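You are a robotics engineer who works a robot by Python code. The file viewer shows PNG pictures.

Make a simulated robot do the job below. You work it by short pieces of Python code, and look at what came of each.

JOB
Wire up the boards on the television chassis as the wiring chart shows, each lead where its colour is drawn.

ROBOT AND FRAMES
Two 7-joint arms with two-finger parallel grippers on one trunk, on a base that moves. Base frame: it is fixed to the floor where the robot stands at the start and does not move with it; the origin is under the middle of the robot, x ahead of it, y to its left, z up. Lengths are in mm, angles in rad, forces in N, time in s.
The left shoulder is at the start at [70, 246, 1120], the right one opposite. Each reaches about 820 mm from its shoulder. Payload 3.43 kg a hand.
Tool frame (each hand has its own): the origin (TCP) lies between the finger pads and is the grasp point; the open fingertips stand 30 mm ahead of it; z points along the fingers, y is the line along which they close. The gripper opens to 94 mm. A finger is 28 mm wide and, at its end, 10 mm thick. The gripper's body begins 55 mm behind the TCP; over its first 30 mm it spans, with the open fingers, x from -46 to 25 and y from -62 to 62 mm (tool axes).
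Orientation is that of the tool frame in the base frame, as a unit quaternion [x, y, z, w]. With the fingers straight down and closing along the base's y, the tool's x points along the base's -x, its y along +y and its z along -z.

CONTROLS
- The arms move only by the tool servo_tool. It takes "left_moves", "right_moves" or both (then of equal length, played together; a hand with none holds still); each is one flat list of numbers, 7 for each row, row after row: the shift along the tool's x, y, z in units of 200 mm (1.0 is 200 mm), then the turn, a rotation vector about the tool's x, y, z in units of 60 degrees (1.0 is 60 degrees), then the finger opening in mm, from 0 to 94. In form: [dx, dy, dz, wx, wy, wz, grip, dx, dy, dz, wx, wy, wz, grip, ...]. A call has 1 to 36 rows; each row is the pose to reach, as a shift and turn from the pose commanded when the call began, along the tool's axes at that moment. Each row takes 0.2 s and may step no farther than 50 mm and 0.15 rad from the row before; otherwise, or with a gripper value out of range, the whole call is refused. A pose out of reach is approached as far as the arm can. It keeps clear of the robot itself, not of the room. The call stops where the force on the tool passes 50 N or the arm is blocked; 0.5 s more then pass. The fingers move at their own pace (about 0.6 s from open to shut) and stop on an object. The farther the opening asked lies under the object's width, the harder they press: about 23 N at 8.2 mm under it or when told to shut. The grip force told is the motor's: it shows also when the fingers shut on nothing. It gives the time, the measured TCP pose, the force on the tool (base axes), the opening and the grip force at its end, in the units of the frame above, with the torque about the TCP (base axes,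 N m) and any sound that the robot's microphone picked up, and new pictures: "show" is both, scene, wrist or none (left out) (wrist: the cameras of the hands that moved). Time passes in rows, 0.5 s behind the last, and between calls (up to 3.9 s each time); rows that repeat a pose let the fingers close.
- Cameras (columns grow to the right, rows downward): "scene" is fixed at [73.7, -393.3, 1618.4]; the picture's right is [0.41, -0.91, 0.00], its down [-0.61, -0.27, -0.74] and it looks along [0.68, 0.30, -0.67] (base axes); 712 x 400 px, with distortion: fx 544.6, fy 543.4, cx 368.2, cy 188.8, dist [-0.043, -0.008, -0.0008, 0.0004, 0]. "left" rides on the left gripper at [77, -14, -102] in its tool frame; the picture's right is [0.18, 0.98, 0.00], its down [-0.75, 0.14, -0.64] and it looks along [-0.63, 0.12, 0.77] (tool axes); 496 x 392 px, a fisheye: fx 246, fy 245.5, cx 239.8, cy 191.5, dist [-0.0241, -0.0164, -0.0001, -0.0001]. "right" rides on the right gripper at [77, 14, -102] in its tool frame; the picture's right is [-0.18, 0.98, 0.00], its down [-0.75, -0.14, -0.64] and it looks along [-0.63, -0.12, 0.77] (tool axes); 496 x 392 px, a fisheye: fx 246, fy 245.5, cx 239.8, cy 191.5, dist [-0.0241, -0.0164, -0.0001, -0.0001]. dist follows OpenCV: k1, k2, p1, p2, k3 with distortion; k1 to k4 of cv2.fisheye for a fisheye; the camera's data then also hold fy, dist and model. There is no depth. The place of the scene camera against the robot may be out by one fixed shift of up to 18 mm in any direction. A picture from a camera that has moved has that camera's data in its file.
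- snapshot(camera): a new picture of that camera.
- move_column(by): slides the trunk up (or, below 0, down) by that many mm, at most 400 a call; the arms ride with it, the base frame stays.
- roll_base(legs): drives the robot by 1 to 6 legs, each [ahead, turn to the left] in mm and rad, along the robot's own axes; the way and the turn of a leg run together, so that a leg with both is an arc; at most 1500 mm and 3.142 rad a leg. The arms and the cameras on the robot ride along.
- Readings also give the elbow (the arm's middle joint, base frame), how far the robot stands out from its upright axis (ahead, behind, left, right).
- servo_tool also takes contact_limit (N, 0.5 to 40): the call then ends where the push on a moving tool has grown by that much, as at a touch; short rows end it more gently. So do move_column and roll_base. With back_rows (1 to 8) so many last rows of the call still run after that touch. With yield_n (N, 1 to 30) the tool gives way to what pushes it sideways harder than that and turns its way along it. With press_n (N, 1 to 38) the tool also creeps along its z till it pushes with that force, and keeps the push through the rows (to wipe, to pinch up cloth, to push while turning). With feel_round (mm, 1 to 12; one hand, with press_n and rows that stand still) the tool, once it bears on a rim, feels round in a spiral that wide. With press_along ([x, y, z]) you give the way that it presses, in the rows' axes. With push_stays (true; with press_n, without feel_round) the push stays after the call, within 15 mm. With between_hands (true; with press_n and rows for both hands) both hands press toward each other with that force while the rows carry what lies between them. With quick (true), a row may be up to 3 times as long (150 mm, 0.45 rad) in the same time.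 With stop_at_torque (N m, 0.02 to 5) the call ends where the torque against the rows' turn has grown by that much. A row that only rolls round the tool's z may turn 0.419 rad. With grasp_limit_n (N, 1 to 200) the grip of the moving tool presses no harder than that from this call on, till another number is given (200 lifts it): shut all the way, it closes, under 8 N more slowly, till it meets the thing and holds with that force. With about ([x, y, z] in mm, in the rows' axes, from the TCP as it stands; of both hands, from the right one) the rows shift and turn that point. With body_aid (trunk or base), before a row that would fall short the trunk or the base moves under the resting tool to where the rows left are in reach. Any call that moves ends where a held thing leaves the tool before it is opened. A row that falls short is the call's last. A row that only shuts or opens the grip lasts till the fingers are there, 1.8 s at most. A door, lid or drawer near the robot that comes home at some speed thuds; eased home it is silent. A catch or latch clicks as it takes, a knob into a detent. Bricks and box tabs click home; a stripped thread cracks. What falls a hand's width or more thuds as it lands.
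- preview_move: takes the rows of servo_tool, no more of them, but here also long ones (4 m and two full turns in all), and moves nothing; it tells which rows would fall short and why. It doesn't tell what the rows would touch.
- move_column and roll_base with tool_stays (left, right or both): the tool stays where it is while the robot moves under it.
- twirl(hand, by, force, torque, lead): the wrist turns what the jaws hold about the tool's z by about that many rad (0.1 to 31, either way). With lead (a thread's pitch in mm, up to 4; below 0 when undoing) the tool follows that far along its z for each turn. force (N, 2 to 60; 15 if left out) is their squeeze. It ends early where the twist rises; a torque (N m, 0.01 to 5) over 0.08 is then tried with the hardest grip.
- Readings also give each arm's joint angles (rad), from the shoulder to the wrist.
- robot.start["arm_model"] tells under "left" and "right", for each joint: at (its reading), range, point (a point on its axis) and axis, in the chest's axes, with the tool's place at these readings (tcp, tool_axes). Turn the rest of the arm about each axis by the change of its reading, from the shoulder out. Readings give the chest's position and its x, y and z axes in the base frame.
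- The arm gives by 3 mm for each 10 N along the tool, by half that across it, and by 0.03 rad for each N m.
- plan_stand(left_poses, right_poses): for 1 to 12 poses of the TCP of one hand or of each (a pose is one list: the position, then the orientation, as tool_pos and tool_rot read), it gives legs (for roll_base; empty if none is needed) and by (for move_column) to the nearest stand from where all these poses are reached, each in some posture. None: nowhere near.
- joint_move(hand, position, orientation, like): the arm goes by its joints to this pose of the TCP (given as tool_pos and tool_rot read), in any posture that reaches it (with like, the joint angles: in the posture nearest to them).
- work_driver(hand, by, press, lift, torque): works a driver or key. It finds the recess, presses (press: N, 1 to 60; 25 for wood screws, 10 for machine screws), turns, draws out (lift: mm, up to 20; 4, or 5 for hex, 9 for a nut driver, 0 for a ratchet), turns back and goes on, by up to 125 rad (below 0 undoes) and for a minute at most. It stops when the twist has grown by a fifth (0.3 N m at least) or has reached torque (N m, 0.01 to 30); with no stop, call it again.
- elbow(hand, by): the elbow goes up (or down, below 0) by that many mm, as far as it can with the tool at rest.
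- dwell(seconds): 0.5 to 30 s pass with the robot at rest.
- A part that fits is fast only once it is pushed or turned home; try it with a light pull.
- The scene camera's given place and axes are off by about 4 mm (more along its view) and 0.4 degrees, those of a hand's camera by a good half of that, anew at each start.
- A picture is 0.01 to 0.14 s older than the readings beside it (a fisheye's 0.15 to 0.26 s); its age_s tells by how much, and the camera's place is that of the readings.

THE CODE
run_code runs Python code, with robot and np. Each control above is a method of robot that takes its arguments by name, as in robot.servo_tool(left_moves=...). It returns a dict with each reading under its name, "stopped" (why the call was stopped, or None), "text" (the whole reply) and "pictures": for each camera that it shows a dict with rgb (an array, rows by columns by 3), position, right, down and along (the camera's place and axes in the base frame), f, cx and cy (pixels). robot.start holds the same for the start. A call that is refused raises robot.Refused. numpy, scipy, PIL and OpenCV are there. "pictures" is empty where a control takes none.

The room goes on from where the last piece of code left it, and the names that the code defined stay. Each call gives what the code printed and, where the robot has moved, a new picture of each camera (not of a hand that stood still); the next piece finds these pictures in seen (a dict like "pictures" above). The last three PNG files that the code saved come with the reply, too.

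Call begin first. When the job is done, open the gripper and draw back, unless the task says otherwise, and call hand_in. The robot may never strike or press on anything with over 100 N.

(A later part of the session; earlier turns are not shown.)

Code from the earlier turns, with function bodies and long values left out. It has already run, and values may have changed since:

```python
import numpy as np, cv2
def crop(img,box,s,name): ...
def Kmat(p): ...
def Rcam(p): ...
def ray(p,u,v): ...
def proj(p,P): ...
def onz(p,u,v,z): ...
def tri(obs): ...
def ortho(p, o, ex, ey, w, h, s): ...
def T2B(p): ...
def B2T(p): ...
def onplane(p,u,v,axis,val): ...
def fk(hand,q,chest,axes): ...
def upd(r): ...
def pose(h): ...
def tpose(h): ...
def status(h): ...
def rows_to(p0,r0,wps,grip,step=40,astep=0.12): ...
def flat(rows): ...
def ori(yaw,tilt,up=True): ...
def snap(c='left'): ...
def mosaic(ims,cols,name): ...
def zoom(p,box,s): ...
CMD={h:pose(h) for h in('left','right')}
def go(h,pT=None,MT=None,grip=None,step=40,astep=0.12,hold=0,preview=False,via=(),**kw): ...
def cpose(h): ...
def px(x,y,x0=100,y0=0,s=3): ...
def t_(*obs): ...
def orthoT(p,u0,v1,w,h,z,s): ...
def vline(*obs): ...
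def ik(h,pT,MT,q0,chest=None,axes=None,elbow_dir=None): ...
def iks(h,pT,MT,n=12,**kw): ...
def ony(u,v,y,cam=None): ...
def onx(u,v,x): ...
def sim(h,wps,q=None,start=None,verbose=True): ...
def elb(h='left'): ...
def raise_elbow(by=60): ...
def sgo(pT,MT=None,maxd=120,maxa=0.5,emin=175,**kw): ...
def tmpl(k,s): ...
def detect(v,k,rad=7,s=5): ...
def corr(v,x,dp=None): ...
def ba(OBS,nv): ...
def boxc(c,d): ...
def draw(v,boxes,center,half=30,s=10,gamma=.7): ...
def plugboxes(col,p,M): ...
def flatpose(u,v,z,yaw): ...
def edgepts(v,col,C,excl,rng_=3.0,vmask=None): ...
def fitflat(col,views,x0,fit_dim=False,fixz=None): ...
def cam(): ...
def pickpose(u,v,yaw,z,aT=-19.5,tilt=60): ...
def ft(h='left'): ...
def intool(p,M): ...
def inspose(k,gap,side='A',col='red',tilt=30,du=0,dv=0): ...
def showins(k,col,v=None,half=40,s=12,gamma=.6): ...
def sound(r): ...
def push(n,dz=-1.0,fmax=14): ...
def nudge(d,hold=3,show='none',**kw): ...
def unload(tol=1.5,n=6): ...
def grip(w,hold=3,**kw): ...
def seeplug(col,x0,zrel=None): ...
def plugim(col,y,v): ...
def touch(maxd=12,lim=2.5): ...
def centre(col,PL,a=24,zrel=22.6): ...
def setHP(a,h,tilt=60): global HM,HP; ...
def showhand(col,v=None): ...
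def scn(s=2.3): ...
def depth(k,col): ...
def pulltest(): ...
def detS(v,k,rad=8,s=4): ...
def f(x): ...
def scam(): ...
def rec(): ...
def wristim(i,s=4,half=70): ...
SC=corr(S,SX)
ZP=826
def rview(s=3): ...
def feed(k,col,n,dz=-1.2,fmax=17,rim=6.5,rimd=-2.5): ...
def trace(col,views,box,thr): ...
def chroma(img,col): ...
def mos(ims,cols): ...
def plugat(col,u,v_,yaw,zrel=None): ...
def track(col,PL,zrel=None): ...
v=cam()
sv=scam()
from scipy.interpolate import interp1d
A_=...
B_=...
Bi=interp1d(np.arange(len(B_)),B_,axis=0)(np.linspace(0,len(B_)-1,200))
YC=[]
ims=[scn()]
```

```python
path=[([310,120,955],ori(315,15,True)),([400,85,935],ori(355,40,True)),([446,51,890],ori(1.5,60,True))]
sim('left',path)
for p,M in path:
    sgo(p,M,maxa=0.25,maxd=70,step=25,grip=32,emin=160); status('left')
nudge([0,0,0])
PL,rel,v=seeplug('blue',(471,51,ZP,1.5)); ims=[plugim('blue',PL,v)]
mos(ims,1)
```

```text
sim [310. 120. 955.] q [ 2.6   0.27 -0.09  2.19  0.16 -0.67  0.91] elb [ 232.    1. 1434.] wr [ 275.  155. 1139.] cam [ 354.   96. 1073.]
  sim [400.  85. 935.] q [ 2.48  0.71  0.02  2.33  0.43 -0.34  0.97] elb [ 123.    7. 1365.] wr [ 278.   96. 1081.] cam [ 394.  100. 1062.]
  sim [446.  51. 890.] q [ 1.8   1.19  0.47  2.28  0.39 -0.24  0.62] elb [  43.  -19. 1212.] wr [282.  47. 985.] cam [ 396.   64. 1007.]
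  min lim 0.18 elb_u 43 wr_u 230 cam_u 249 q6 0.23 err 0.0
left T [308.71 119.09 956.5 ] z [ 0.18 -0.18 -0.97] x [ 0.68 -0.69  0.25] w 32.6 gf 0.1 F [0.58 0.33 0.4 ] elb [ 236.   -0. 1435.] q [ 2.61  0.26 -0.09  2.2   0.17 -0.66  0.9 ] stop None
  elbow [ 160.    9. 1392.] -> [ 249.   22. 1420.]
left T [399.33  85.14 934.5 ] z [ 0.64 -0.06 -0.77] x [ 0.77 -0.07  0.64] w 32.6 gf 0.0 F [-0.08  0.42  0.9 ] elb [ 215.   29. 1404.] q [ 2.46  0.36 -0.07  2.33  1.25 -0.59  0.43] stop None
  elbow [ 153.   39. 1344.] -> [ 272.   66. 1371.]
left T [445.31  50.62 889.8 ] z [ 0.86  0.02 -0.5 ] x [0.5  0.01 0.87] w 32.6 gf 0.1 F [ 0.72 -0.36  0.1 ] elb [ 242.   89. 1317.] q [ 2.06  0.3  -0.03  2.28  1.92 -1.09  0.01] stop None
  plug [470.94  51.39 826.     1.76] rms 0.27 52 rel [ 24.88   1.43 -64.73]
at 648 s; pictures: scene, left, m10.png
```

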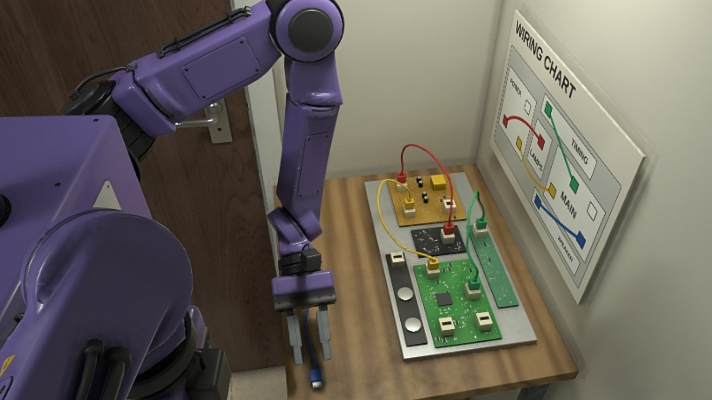

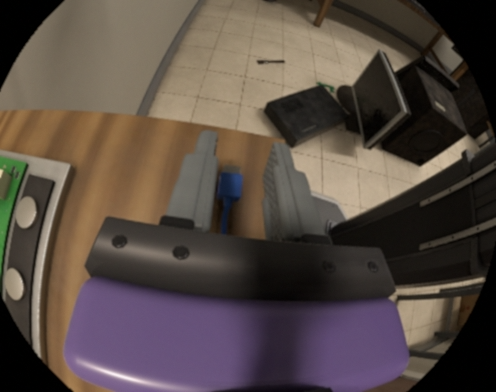

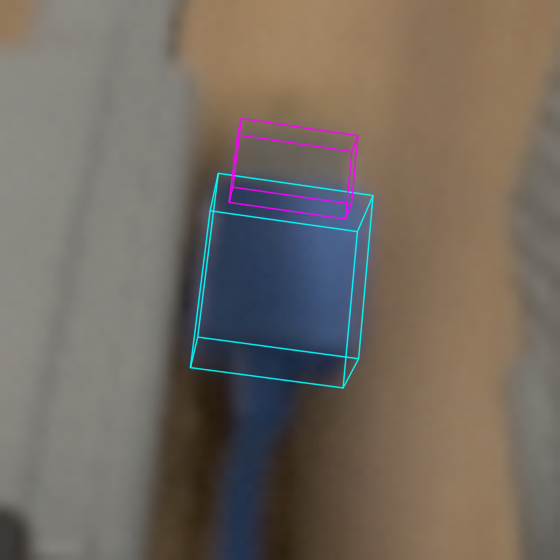

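```python
p,M=pickpose(PL[0],PL[1],1.6,854,-24); go('left',p,M,step=5,hold=2,show='none'); status('left')
touch()
PL,rel,v=centre('blue',PL,24,22.6); status('left'); ims=[plugim('blue',PL,v)]
nudge([0,0,0.4]); grip(0,4); setHP(23,22.4); ims.append(showhand('blue'))
nudge([0,0,10],hold=1,step=5); status('left'); ims.append(showhand('blue'))
mos(ims,3)
```

```text
left T [447.45  50.41 854.3 ] z [ 0.87  0.02 -0.5 ] x [0.5  0.01 0.87] w 32.6 gf 0.0 F [-0.61  0.52  0.1 ] elb [ 242.  103. 1279.] q [ 1.92  0.3   0.    2.17  1.94 -1.1  -0.02] stop None
  stopped: stopped in row 9 (left hand): the force on the tool changed by as much as was asked; the c
  touch True 847.6 F [-0.42 -0.08  6.9 ] T [-0.07 -0.14  0.02] lever [19.73 -9.58]
  after [447.34  50.24 847.9 ] [-1.03  1.52 -0.1 ]
  plug [471.6   50.35 825.03   2.92] rms 0.33 67 rel [ 23.48   1.85 -22.6 ]
  shift [-0.49  0.63]
  plug [471.56  51.79 826.07   2.71] rms 0.31 67 rel [ 24.24   1.74 -22.6 ]
left T [446.37  50.41 848.7 ] z [ 0.87  0.02 -0.5 ] x [0.5  0.01 0.87] w 32.5 gf 0.1 F [0.41 0.45 0.1 ] elb [ 237.  103. 1268.] q [ 1.9   0.31  0.01  2.15  1.94 -1.09 -0.03] stop None
grip 16.8 23.5 [-0.2   1.33 -0.5 ]
left T [446.15  48.63 858.7 ] z [ 0.87  0.03 -0.5 ] x [0.5  0.02 0.87] w 16.8 gf 23.1 F [ 0.72 -0.72 -0.5 ] elb [ 234.  100. 1281.] q [ 1.93  0.32  0.01  2.19  1.94 -1.08 -0.04] stop None
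at 658 s; pictures: scene, left, m11.png
```

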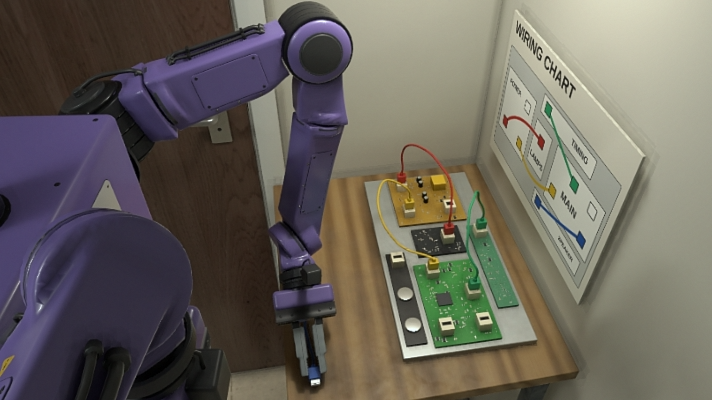

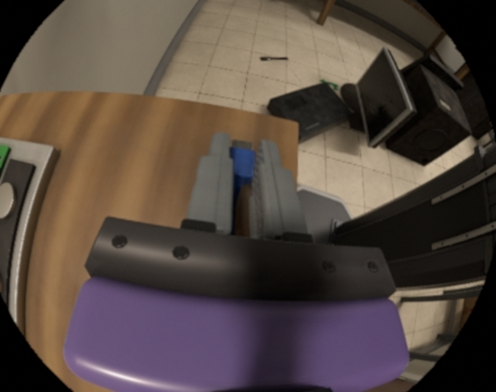

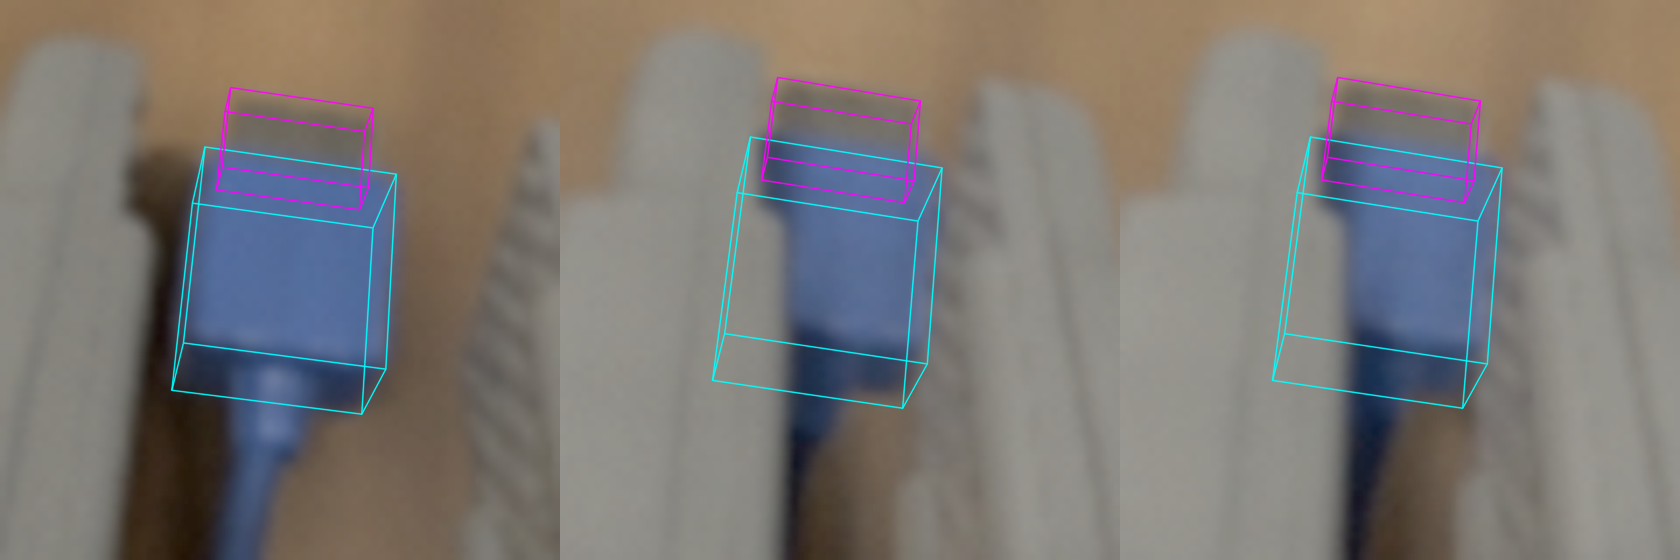

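```python
ims=[rview()]
sgo([420,52,860],ori(0,60),step=6,hold=1); ims.append(rview())
sgo([392,56,861],ori(-2,60),step=6,hold=1); ims.append(rview()); status('left')
mos(ims,3)
```

```text
left T [392.1   56.47 861.4 ] z [ 0.86 -0.03 -0.5 ] x [ 0.5  -0.02  0.87] w 16.8 gf 22.7 F [0.47 0.89 0.9 ] elb [ 222.   95. 1290.] q [ 1.98  0.35 -0.15  2.14  1.74 -1.19  0.11] stop None
at 661 s; pictures: scene, left, m12.png
```

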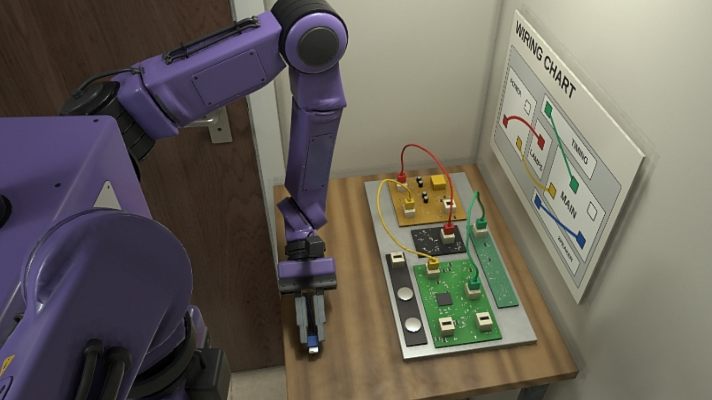

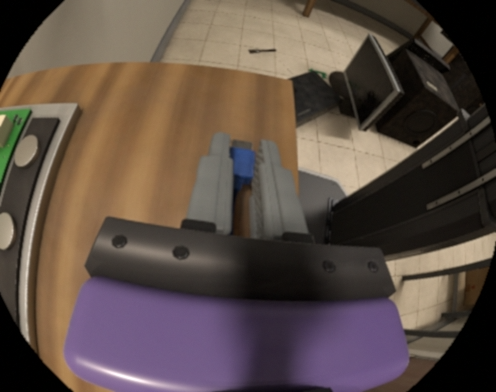

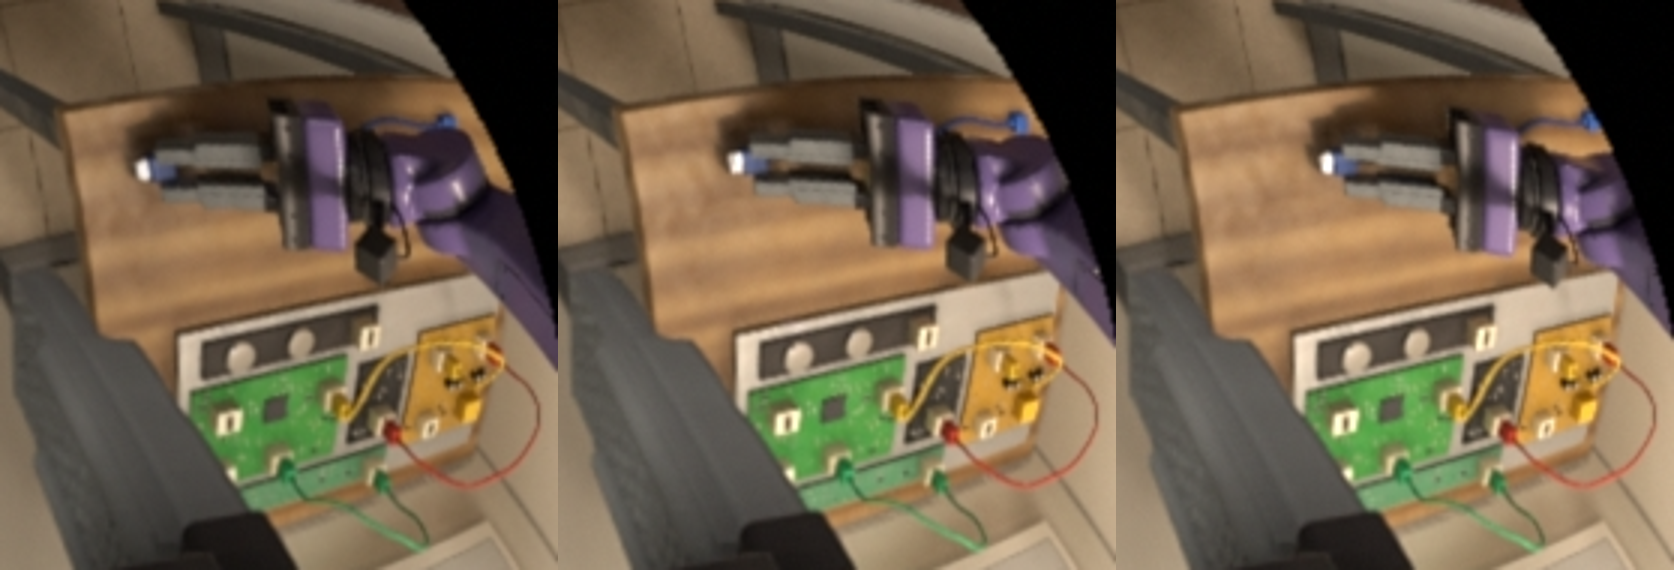

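```python
setHP(23.5,22.4)
pg,Mg=inspose('bluL',12,col='blue',du=18,dv=-45); print(pg)
path=[([380,110,905],ori(5,50,True)),([350,160,925],ori(3,20,True)),([325,178,925],ori(180,5,False)),(pg,Mg)]
sim('left',path); ims=[]
for p,M in path:
    if elb()[0]>385: raise_elbow(30)
    sgo(p,M,maxa=0.25,maxd=70,step=12,astep=.07); status('left'); ims.append(scn())
ims+=[showhand('blue'),rview()]; mos(ims,3)
```

```text
[309.76 179.64 908.31]
  sim [380. 110. 905.] q [ 2.24  0.24 -0.21  2.21  1.77 -1.05  0.29] elb [ 248.   67. 1361.] wr [ 235.   97. 1027.] cam [ 350.  122. 1029.]
  sim [350. 160. 925.] q [ 2.4  -0.23 -0.25  2.15  1.53 -0.82  0.74] elb [ 375.   25. 1399.] wr [ 285.  157. 1104.] cam [ 386.  176. 1047.]
  sim [325. 178. 925.] q [ 2.34 -0.62 -0.33  2.07  1.29 -0.77  1.13] elb [ 473.  -11. 1358.] wr [ 342.  178. 1114.] cam [ 410.  192. 1020.]
  sim [309.76 179.64 908.31] q [ 2.11 -0.98 -0.51  1.95  1.03 -0.8   1.61] elb [ 540.  -52. 1276.] wr [ 405.  179. 1073.] cam [427. 193. 958.]
  min lim -0.58 elb_u 227 wr_u 229 cam_u 344 q6 0.77 err 0.0
left T [379.58 108.76 904.3 ] z [ 0.76  0.07 -0.64] x [0.64 0.06 0.76] w 16.8 gf 22.8 F [0.11 0.17 0.7 ] elb [ 247.   68. 1360.] q [ 2.24  0.23 -0.21  2.22  1.78 -1.05  0.28] stop None
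left T [351.29 160.23 926.3 ] z [ 0.34  0.02 -0.94] x [0.94 0.05 0.34] w 16.8 gf 23.9 F [-0.7   0.58  0.4 ] elb [ 370.   29. 1400.] q [ 2.4  -0.21 -0.24  2.15  1.51 -0.81  0.74] stop None
left T [325.21 178.45 924.6 ] z [-0.09 -0.   -1.  ] x [ 1.   -0.   -0.09] w 16.8 gf 22.6 F [ 0.11  0.17 -0.2 ] elb [ 354.   22. 1413.] q [ 2.44 -0.13 -0.05  2.06  0.24 -0.46  1.76] stop None
left T [308.44 177.56 909.1 ] z [-0.5   0.01 -0.87] x [ 0.87 -0.01 -0.5 ] w 16.8 gf 23.2 F [-0.64 -0.06 -0.1 ] elb [ 390.   37. 1376.] q [ 2.31 -0.25  0.05  1.96 -0.48 -0.72  2.7 ] stop None
at 676 s; pictures: scene, left, m13.png
```

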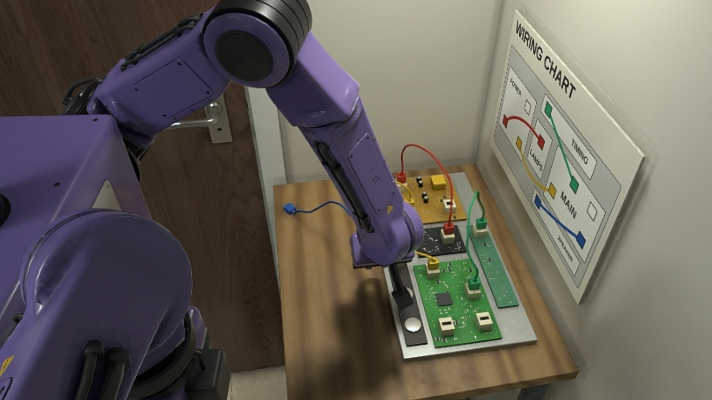

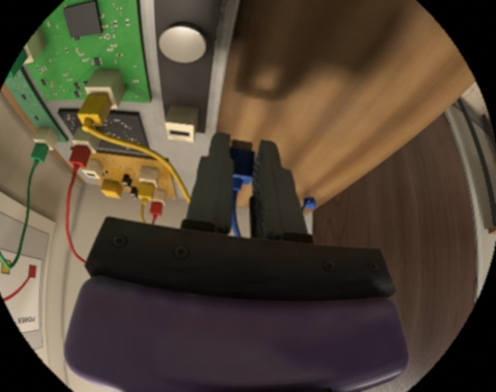

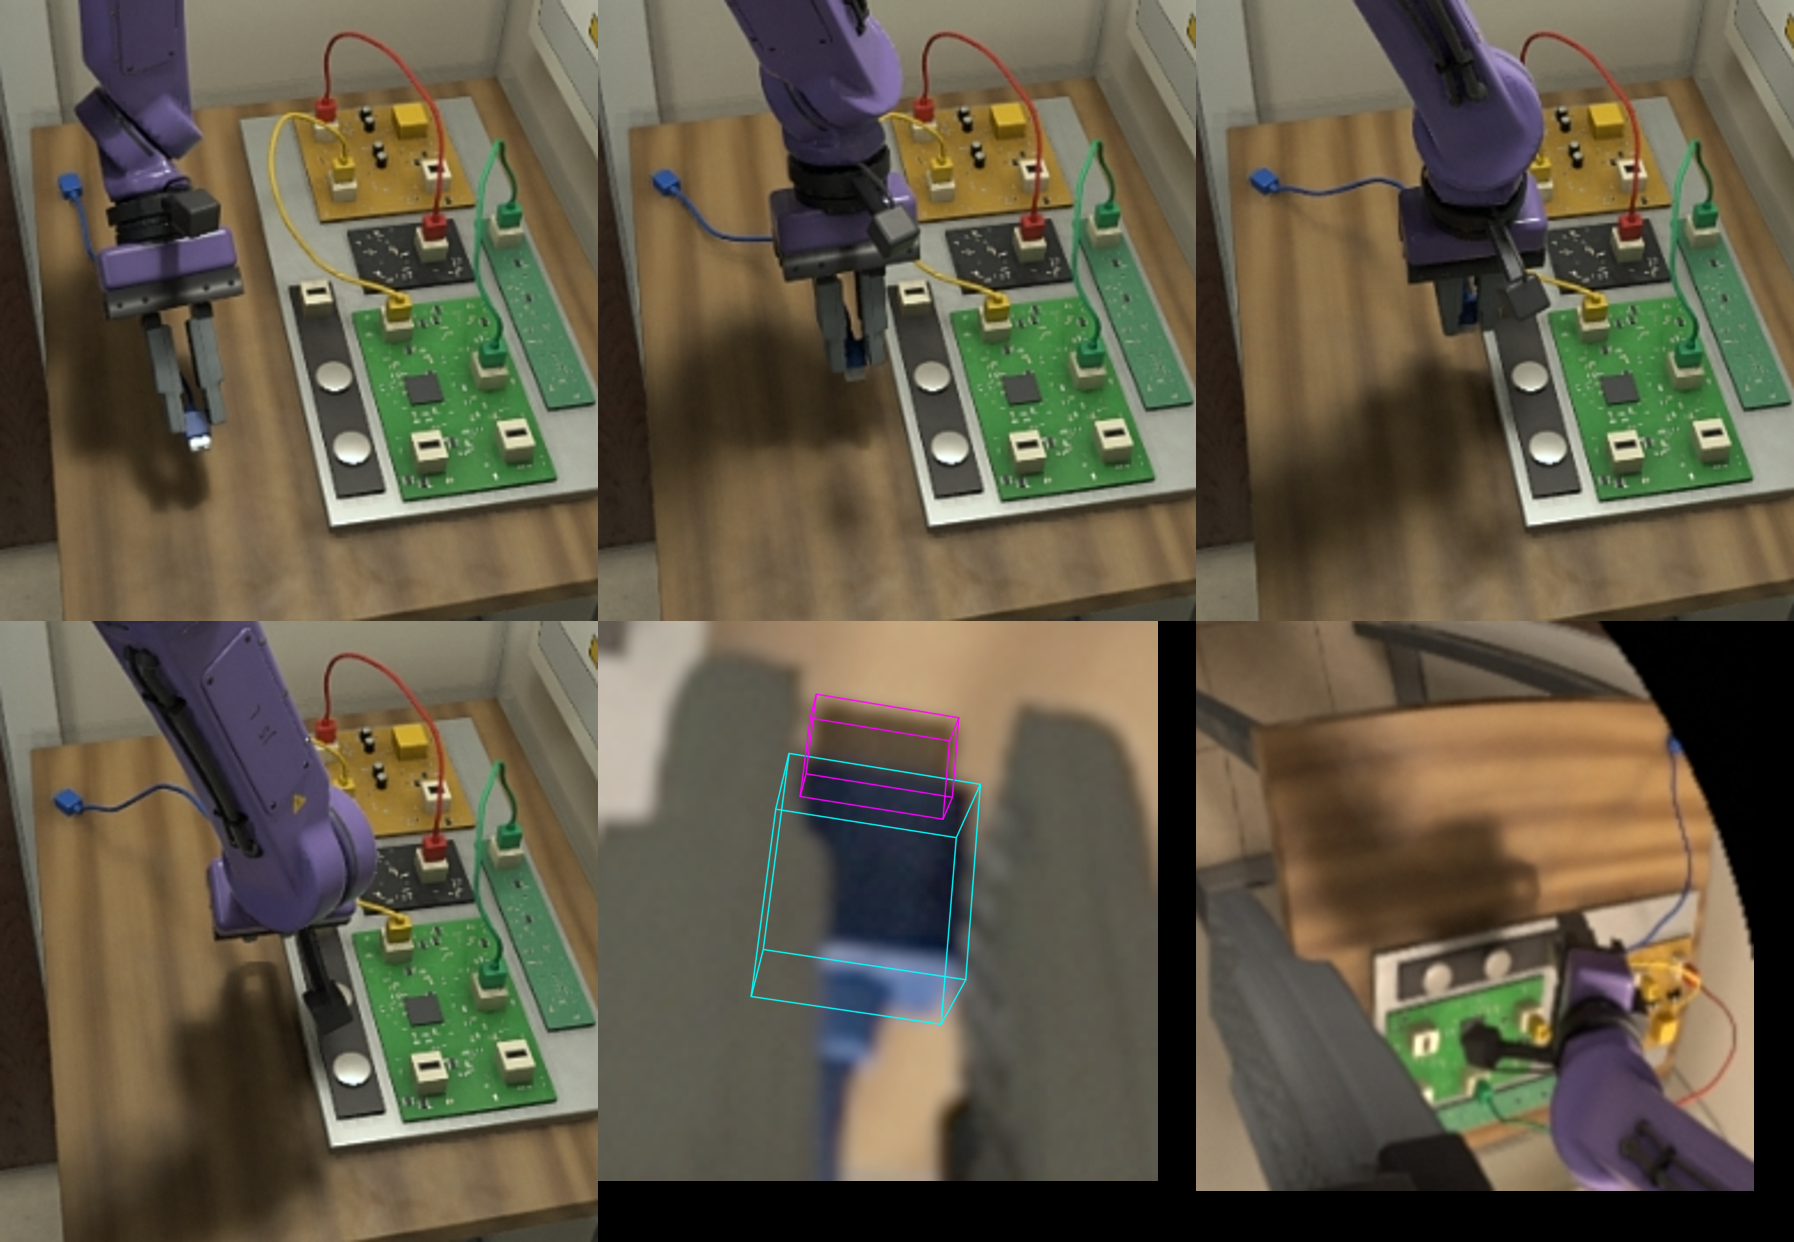

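```python
p,M=inspose('bluL',8,col='blue',du=14,dv=-10); go('left',p,M,step=5,hold=2,show='none'); print(depth('bluL','blue'),ft()[0]); ims=[zoom(snap(),(100,60,400,260),2.5)]
p,M=inspose('bluL',7,col='blue'); go('left',p,M,step=3,hold=2,show='none'); print(depth('bluL','blue'),ft()[0])
p,M=inspose('bluL',4,col='blue'); go('left',p,M,step=3,hold=3,show='none'); print(depth('bluL','blue')); status('left')
ims.append(zoom(snap(),(100,60,400,260),2.5)); mos(ims,2)
mos(showins('bluL','blue',s=10),2)
```

```text
[14.85 -8.61  7.12] [-0.69 -0.86 -0.8 ]
[0.34 0.47 6.55] [-0.22 -0.33 -0.2 ]
[0.34 0.31 3.98]
left T [292.08 224.96 900.3 ] z [-0.5   0.   -0.87] x [ 0.87 -0.01 -0.5 ] w 16.8 gf 22.9 F [-0.39  0.14  0.3 ] elb [ 368.   59. 1357.] q [ 2.21 -0.16  0.    1.78 -0.47 -0.79  2.63] stop None
at 681 s; pictures: scene, left, m14.png, m15.png
```

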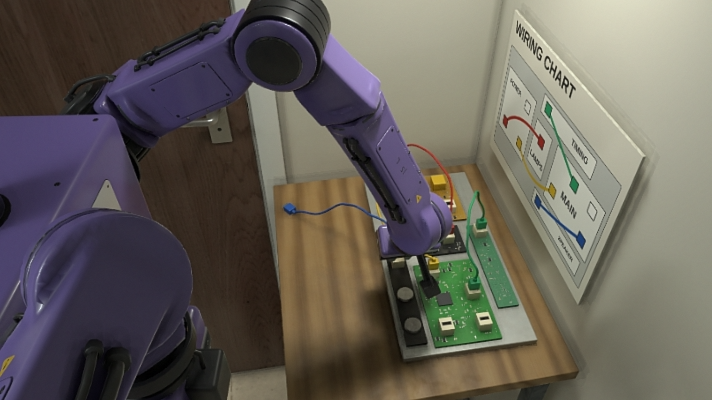

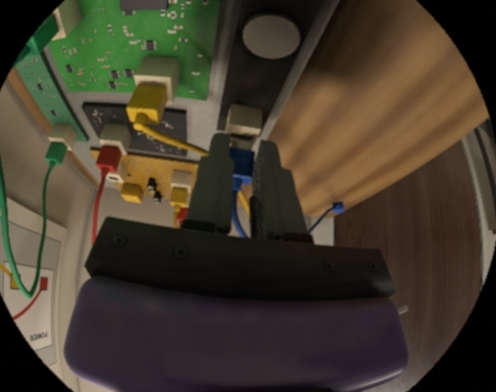

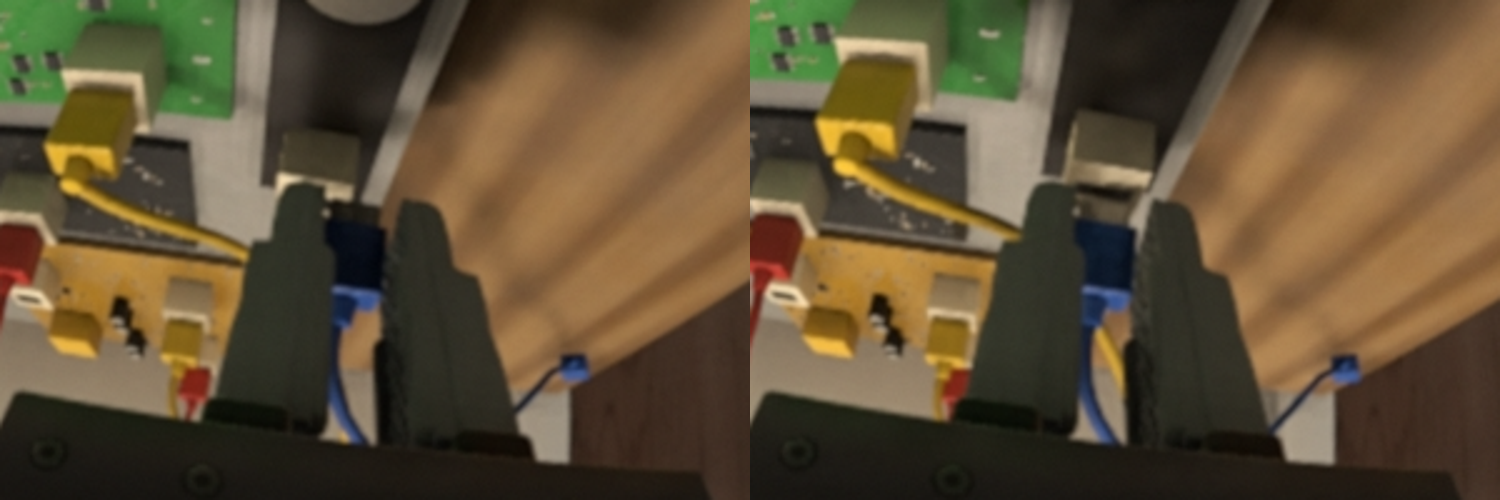

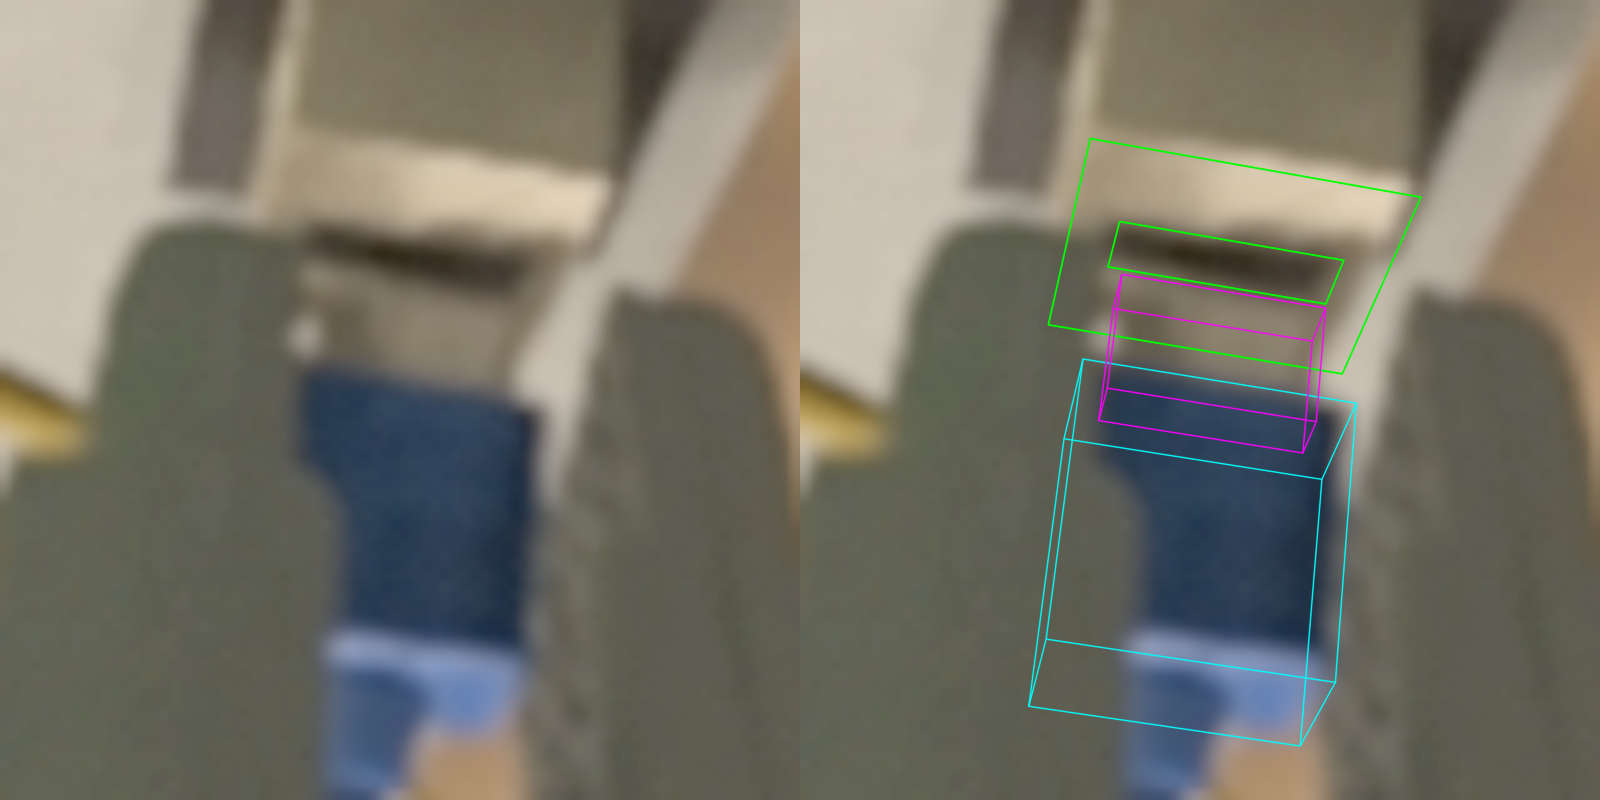

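```python
nudge([-0.3,0.2,0])
print(feed('bluL','blue',26,rim=8,rimd=-1.2))
mos(showins('bluL','blue',s=8),2)
```

```text
tip [-0.1  -0.56  2.85] F [ 0.06 -0.28 -0.8 ] lever 14 []
tip [0.01 0.53 1.48] F [ 0.2  -0.97 -0.7 ] lever 25 []
tip [-0.76 -0.28  1.18] F [0.44 0.31 0.5 ] lever 11 []
tip [-0.95 -0.29  1.13] F [ 1.58 -1.05  5.  ] lever 12 []
tip [-0.45  1.45 -1.24] F [0.35 2.53 3.3 ] lever 21 []
tip [ 0.14  0.95 -1.03] F [-0.98  1.61  6.3 ] lever 28 []
tip [ 0.09  0.99 -1.17] F [-0.53  0.83  6.7 ] lever 22 []
tip [-0.32  1.47 -2.24] F [-0.98  1.61  8.6 ] lever 25 []
tip [-0.32  1.47 -2.64] F [-0.12  1.28  8.7 ] lever 26 []
tip [-0.27  1.55 -2.74] F [-1.25  0.83  8.6 ] lever 28 []
tip [-0.5   0.1  -3.29] F [-1.2   1.27 12.4 ] lever 25 []
tip [-1.4   0.74 -6.04] F [-1.17  0.41  9.9 ] lever 25 []
tip [-0.44  1.02 -7.78] F [-0.84  1.27  9.2 ] lever 19 ['heard: snap']
tip [-0.33  1.19 -7.18] F [-1.    1.74  9.9 ] lever 28 []
tip [-0.38  1.3  -7.3 ] F [-1.53  1.49 13.7 ] lever 26 []
tip [-0.38  1.13 -7.38] F [-1.72 -0.06 16.9 ] lever 25 []
tip [-0.33  1.1  -7.38] F [ 0.66  0.28 17.8 ] lever 22 []
True
at 697 s; pictures: scene, left, m16.png
```

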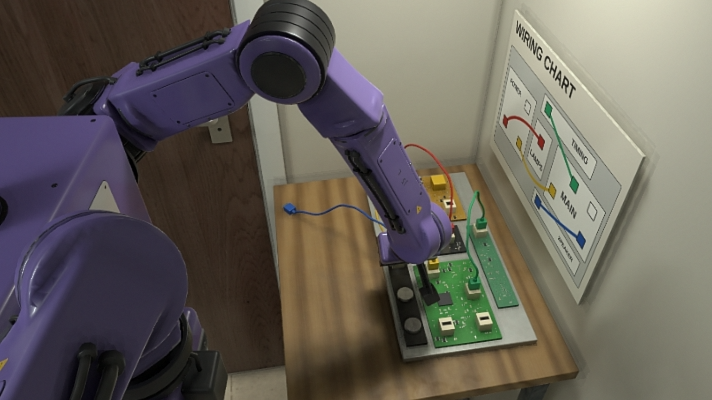

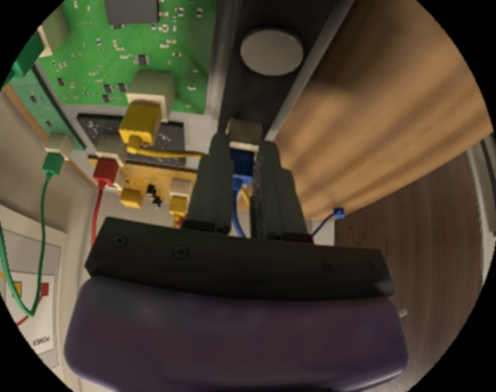

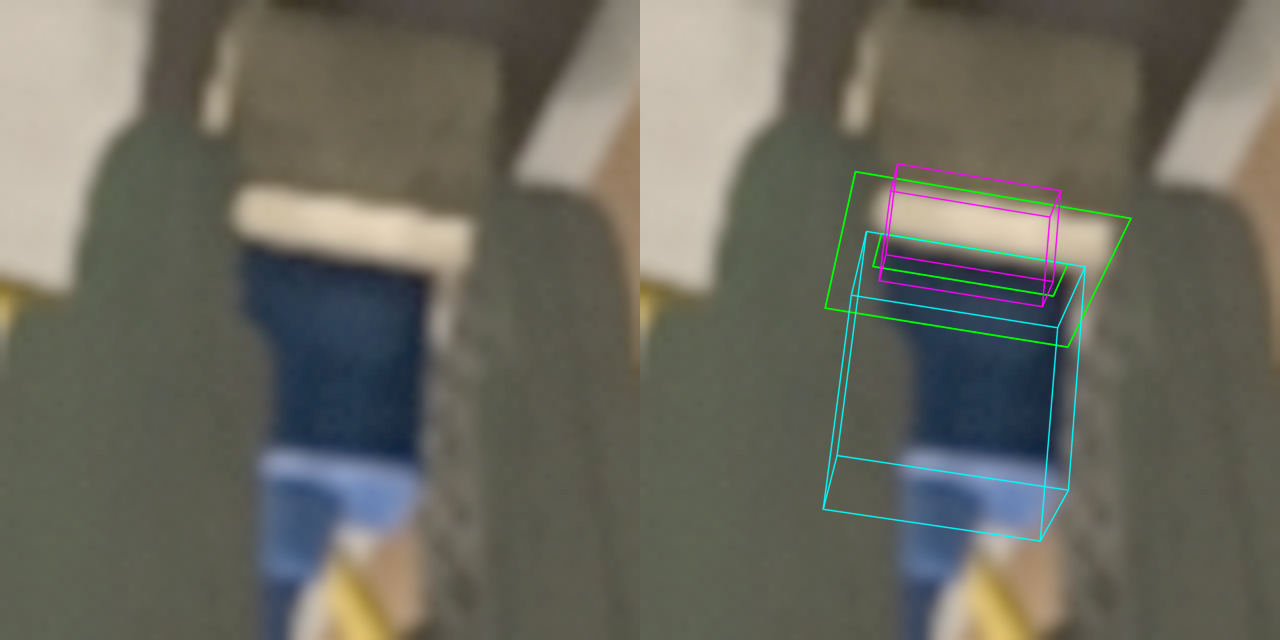

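```python
pulltest(); grip(28); CMD['left']=pose('left')
ims=showins('bluL','blue',s=7)[:1]
nudge([30,-1,20],hold=1,step=8); nudge([20,-30,50],hold=0,step=15); print(ft()[0])
sgo([310,160,1000],ori(150,8,False),maxa=.25,grip=32); sgo([210,125,1000],ori(92,0,False),maxa=.3); status('left'); va=cam()
sgo([140,95,975],ori(90,0,False),hold=3,maxd=50); status('left'); vb=cam()
x0=B2T(onz(SC,290,209,829)); print(x0)
mos(ims+[draw(w,[],proj(w,T2B(x0)),40,7) for w in(va,vb)]+[scn()],2)
```

```text
unloaded [291.66 225.96 888.8 ] [0.36 0.   0.  ]
pull [ 0.4 -2.3 -3.5] dz 0.1 []
grip 27.9 0.1 [0.08 0.31 1.  ]
[0.19 0.83 0.  ]
  elbow [ 127.  -59. 1429.] -> [ 256.  -50. 1471.]
left T [ 210.34  126.28 1000.7 ] z [-0. -0. -1.] x [ 0.03 -1.    0.  ] w 32.0 gf 0.1 F [ 0.06 -0.28  0.5 ] elb [ 176.  -73. 1461.] q [ 2.9   0.4  -0.3   2.29 -0.41 -0.65  0.45] stop None
  elbow [ 160.  -83. 1450.] -> [ 175.  -76. 1459.]
left T [137.89  95.09 976.6 ] z [-0. -0. -1.] x [ 0. -1.  0.] w 32.0 gf 0.0 F [-0.05 -0.44 -0.8 ] elb [ 155.  -80. 1454.] q [ 2.92  0.46 -0.57  2.29 -0.43 -0.55  0.13] stop None
[ 82.85  36.11 829.  ]
at 719 s; pictures: scene, left, m17.png
```

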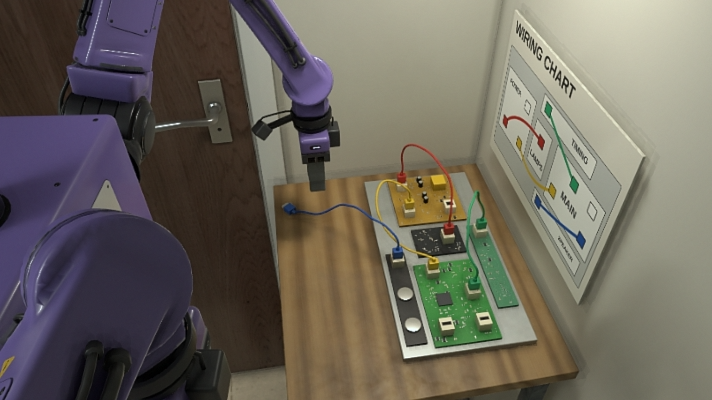

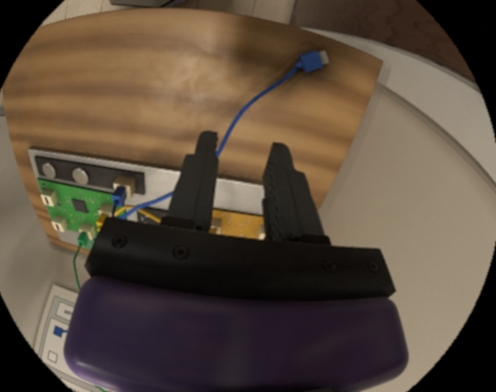

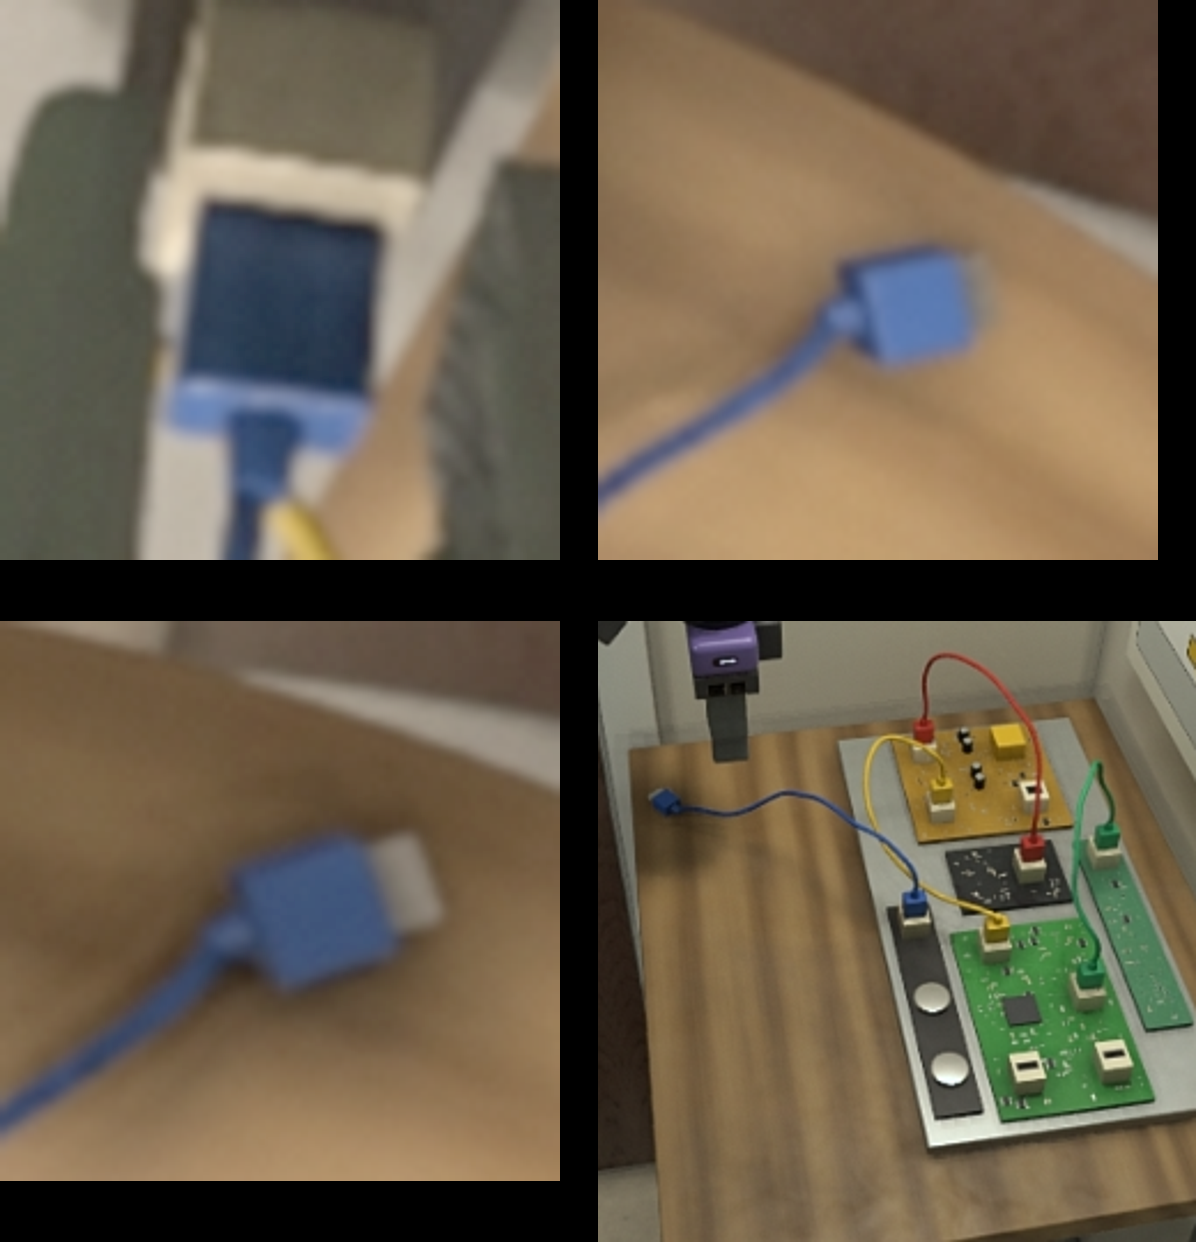

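```python
y,e,n=fitflat('blue',[va,vb],(81,37,ZP,212),fixz=ZP); print(y,e,n); PL=y.copy(); ims=[plugim('blue',y,vb)]
p,M=pickpose(PL[0]-2,PL[1]-1,PL[3],848.5,-24)
sim('left',[([120,65,960],ori(PL[3]+20,35)),(p+[0,0,60],M),(p,M)])
sgo([120,65,960],ori(PL[3]+20,35),maxa=.25,emin=150); status('left')
sgo(p+[0,0,55],M,maxa=.2,hold=3,step=15,emin=150); status('left')
PL,rel,v=seeplug('blue',(PL[0]-2,PL[1]-1,ZP,PL[3])); ims.append(plugim('blue',PL,v))
p,M=pickpose(PL[0],PL[1],PL[3],878,-24); go('left',p,M,step=5,hold=3,show='none'); status('left')
PL,rel,v=track('blue',PL); ims.append(plugim('blue',PL,v))
mos(ims,3)
```

```text
[ 77.13  36.83 826.   215.85  20.    18.    11.  ] 0.5719634468865438 61
  sim [120.  65. 960.] q [ 2.55  0.37 -0.33  2.11 -0.46 -1.09  0.02] elb [ 198.    8. 1417.] wr [ 181.  155. 1116.] cam [ 129.   53. 1088.]
  sim [ 94.59  49.88 908.5 ] q [ 2.1   0.14 -0.23  2.   -0.62 -1.17  0.14] elb [ 276.   87. 1331.] wr [ 228.  146. 1003.] cam [ 144.   68. 1026.]
  sim [ 94.59  49.88 848.5 ] q [ 1.89  0.16 -0.19  1.85 -0.64 -1.12  0.18] elb [ 275.  106. 1273.] wr [228. 146. 943.] cam [144.  68. 966.]
  min lim 0.07 elb_u 158 wr_u 141 cam_u 129 q6 0.59 err 0.0
left T [120.4   66.13 959.2 ] z [-0.32 -0.48 -0.82] x [-0.46 -0.68  0.57] w 32.0 gf 0.1 F [-0.14  0.33 -0.3 ] elb [ 200.    9. 1418.] q [ 2.54  0.36 -0.33  2.1  -0.44 -1.09  0.  ] stop None
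left T [ 95.55  49.24 902.6 ] z [-0.7  -0.51 -0.5 ] x [-0.4  -0.29  0.87] w 32.0 gf 0.1 F [-0.39 -0.58  1.1 ] elb [ 283.   93. 1322.] q [ 2.07  0.13 -0.24  1.99 -0.61 -1.15  0.13] stop None
  plug [ 77.39  35.59 826.   216.36] rms 0.21 48 rel [-18.07 -12.47 -76.11]
left T [ 96.66  49.47 878.3 ] z [-0.7  -0.51 -0.5 ] x [-0.4  -0.3   0.87] w 32.0 gf 0.0 F [0.08 0.67 1.1 ] elb [ 285.   99. 1301.] q [ 1.99  0.13 -0.22  1.93 -0.61 -1.13  0.14] stop None
  plug [ 76.93  35.87 826.   216.59] rms 0.30 56 rel [-20.07 -13.38 -53.32]
at 728 s; pictures: scene, left, m18.png
```

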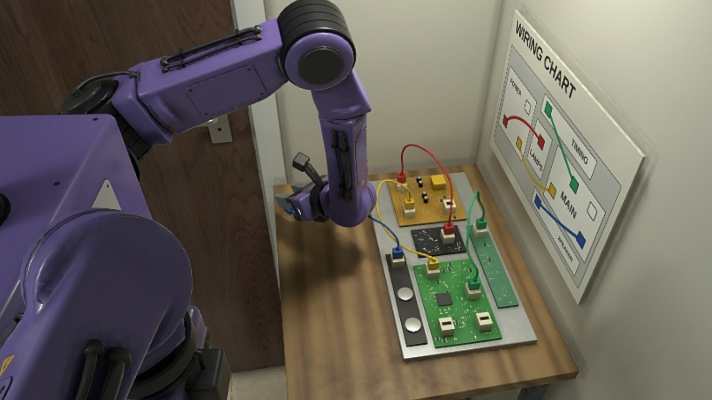

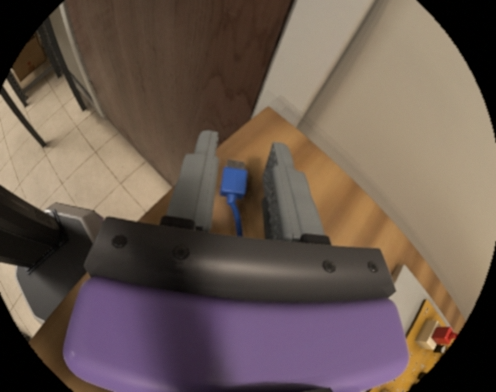

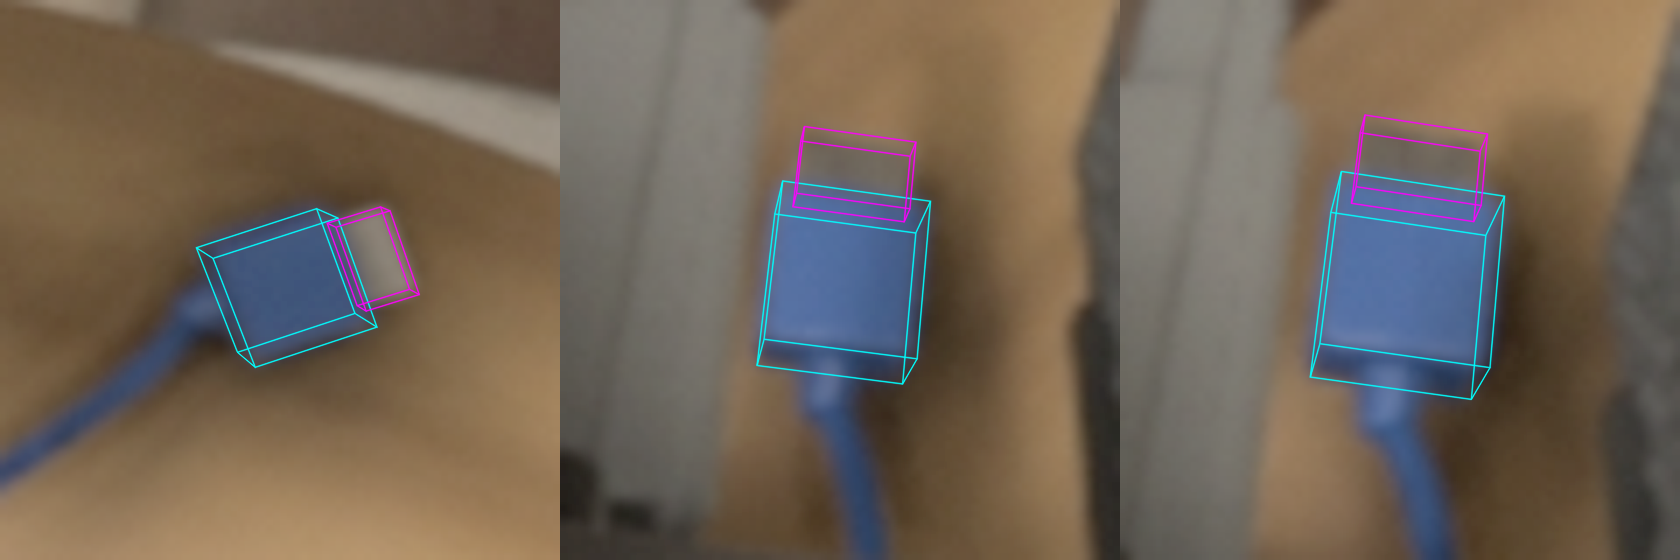

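```python
ims=[]
for z in (868,860,853):
    p,M=pickpose(PL[0],PL[1],PL[3],z,-23); go('left',p,M,step=2.5,hold=3,show='none'); status('left')
    PL,rel,v=track('blue',PL); ims.append(plugim('blue',PL,v))
    if PL[1]<22: break
mos(ims,3)
```

```text
left T [ 94.33  49.93 868.6 ] z [-0.7  -0.51 -0.5 ] x [-0.4  -0.3   0.87] w 32.0 gf 0.0 F [-0.19 -0.11  0.9 ] elb [ 280.  103. 1293.] q [ 1.95  0.13 -0.22  1.9  -0.61 -1.11  0.15] stop None
  plug [ 76.86  36.53 826.   216.8 ] rms 0.27 61 rel [-18.56 -12.53 -41.37]
left T [ 95.27  49.91 860.  ] z [-0.69 -0.52 -0.5 ] x [-0.4  -0.29  0.87] w 32.0 gf 0.1 F [0.25 0.19 0.4 ] elb [ 280.  105. 1283.] q [ 1.92  0.14 -0.21  1.87 -0.59 -1.12  0.14] stop None
  plug [ 76.81  36.63 826.   217.14] rms 0.21 60 rel [-18.87 -13.53 -34.89]
left T [ 94.83  50.32 853.1 ] z [-0.69 -0.52 -0.5 ] x [-0.4  -0.3   0.87] w 32.0 gf 0.0 F [ 0.39 -0.14 -0.2 ] elb [ 275.  105. 1275.] q [ 1.9   0.16 -0.2   1.84 -0.61 -1.13  0.16] stop None
  plug [ 76.84  36.03 826.   217.15] rms 0.20 65 rel [-18.4  -13.55 -27.68]
at 732 s; pictures: scene, left, m19.png
```

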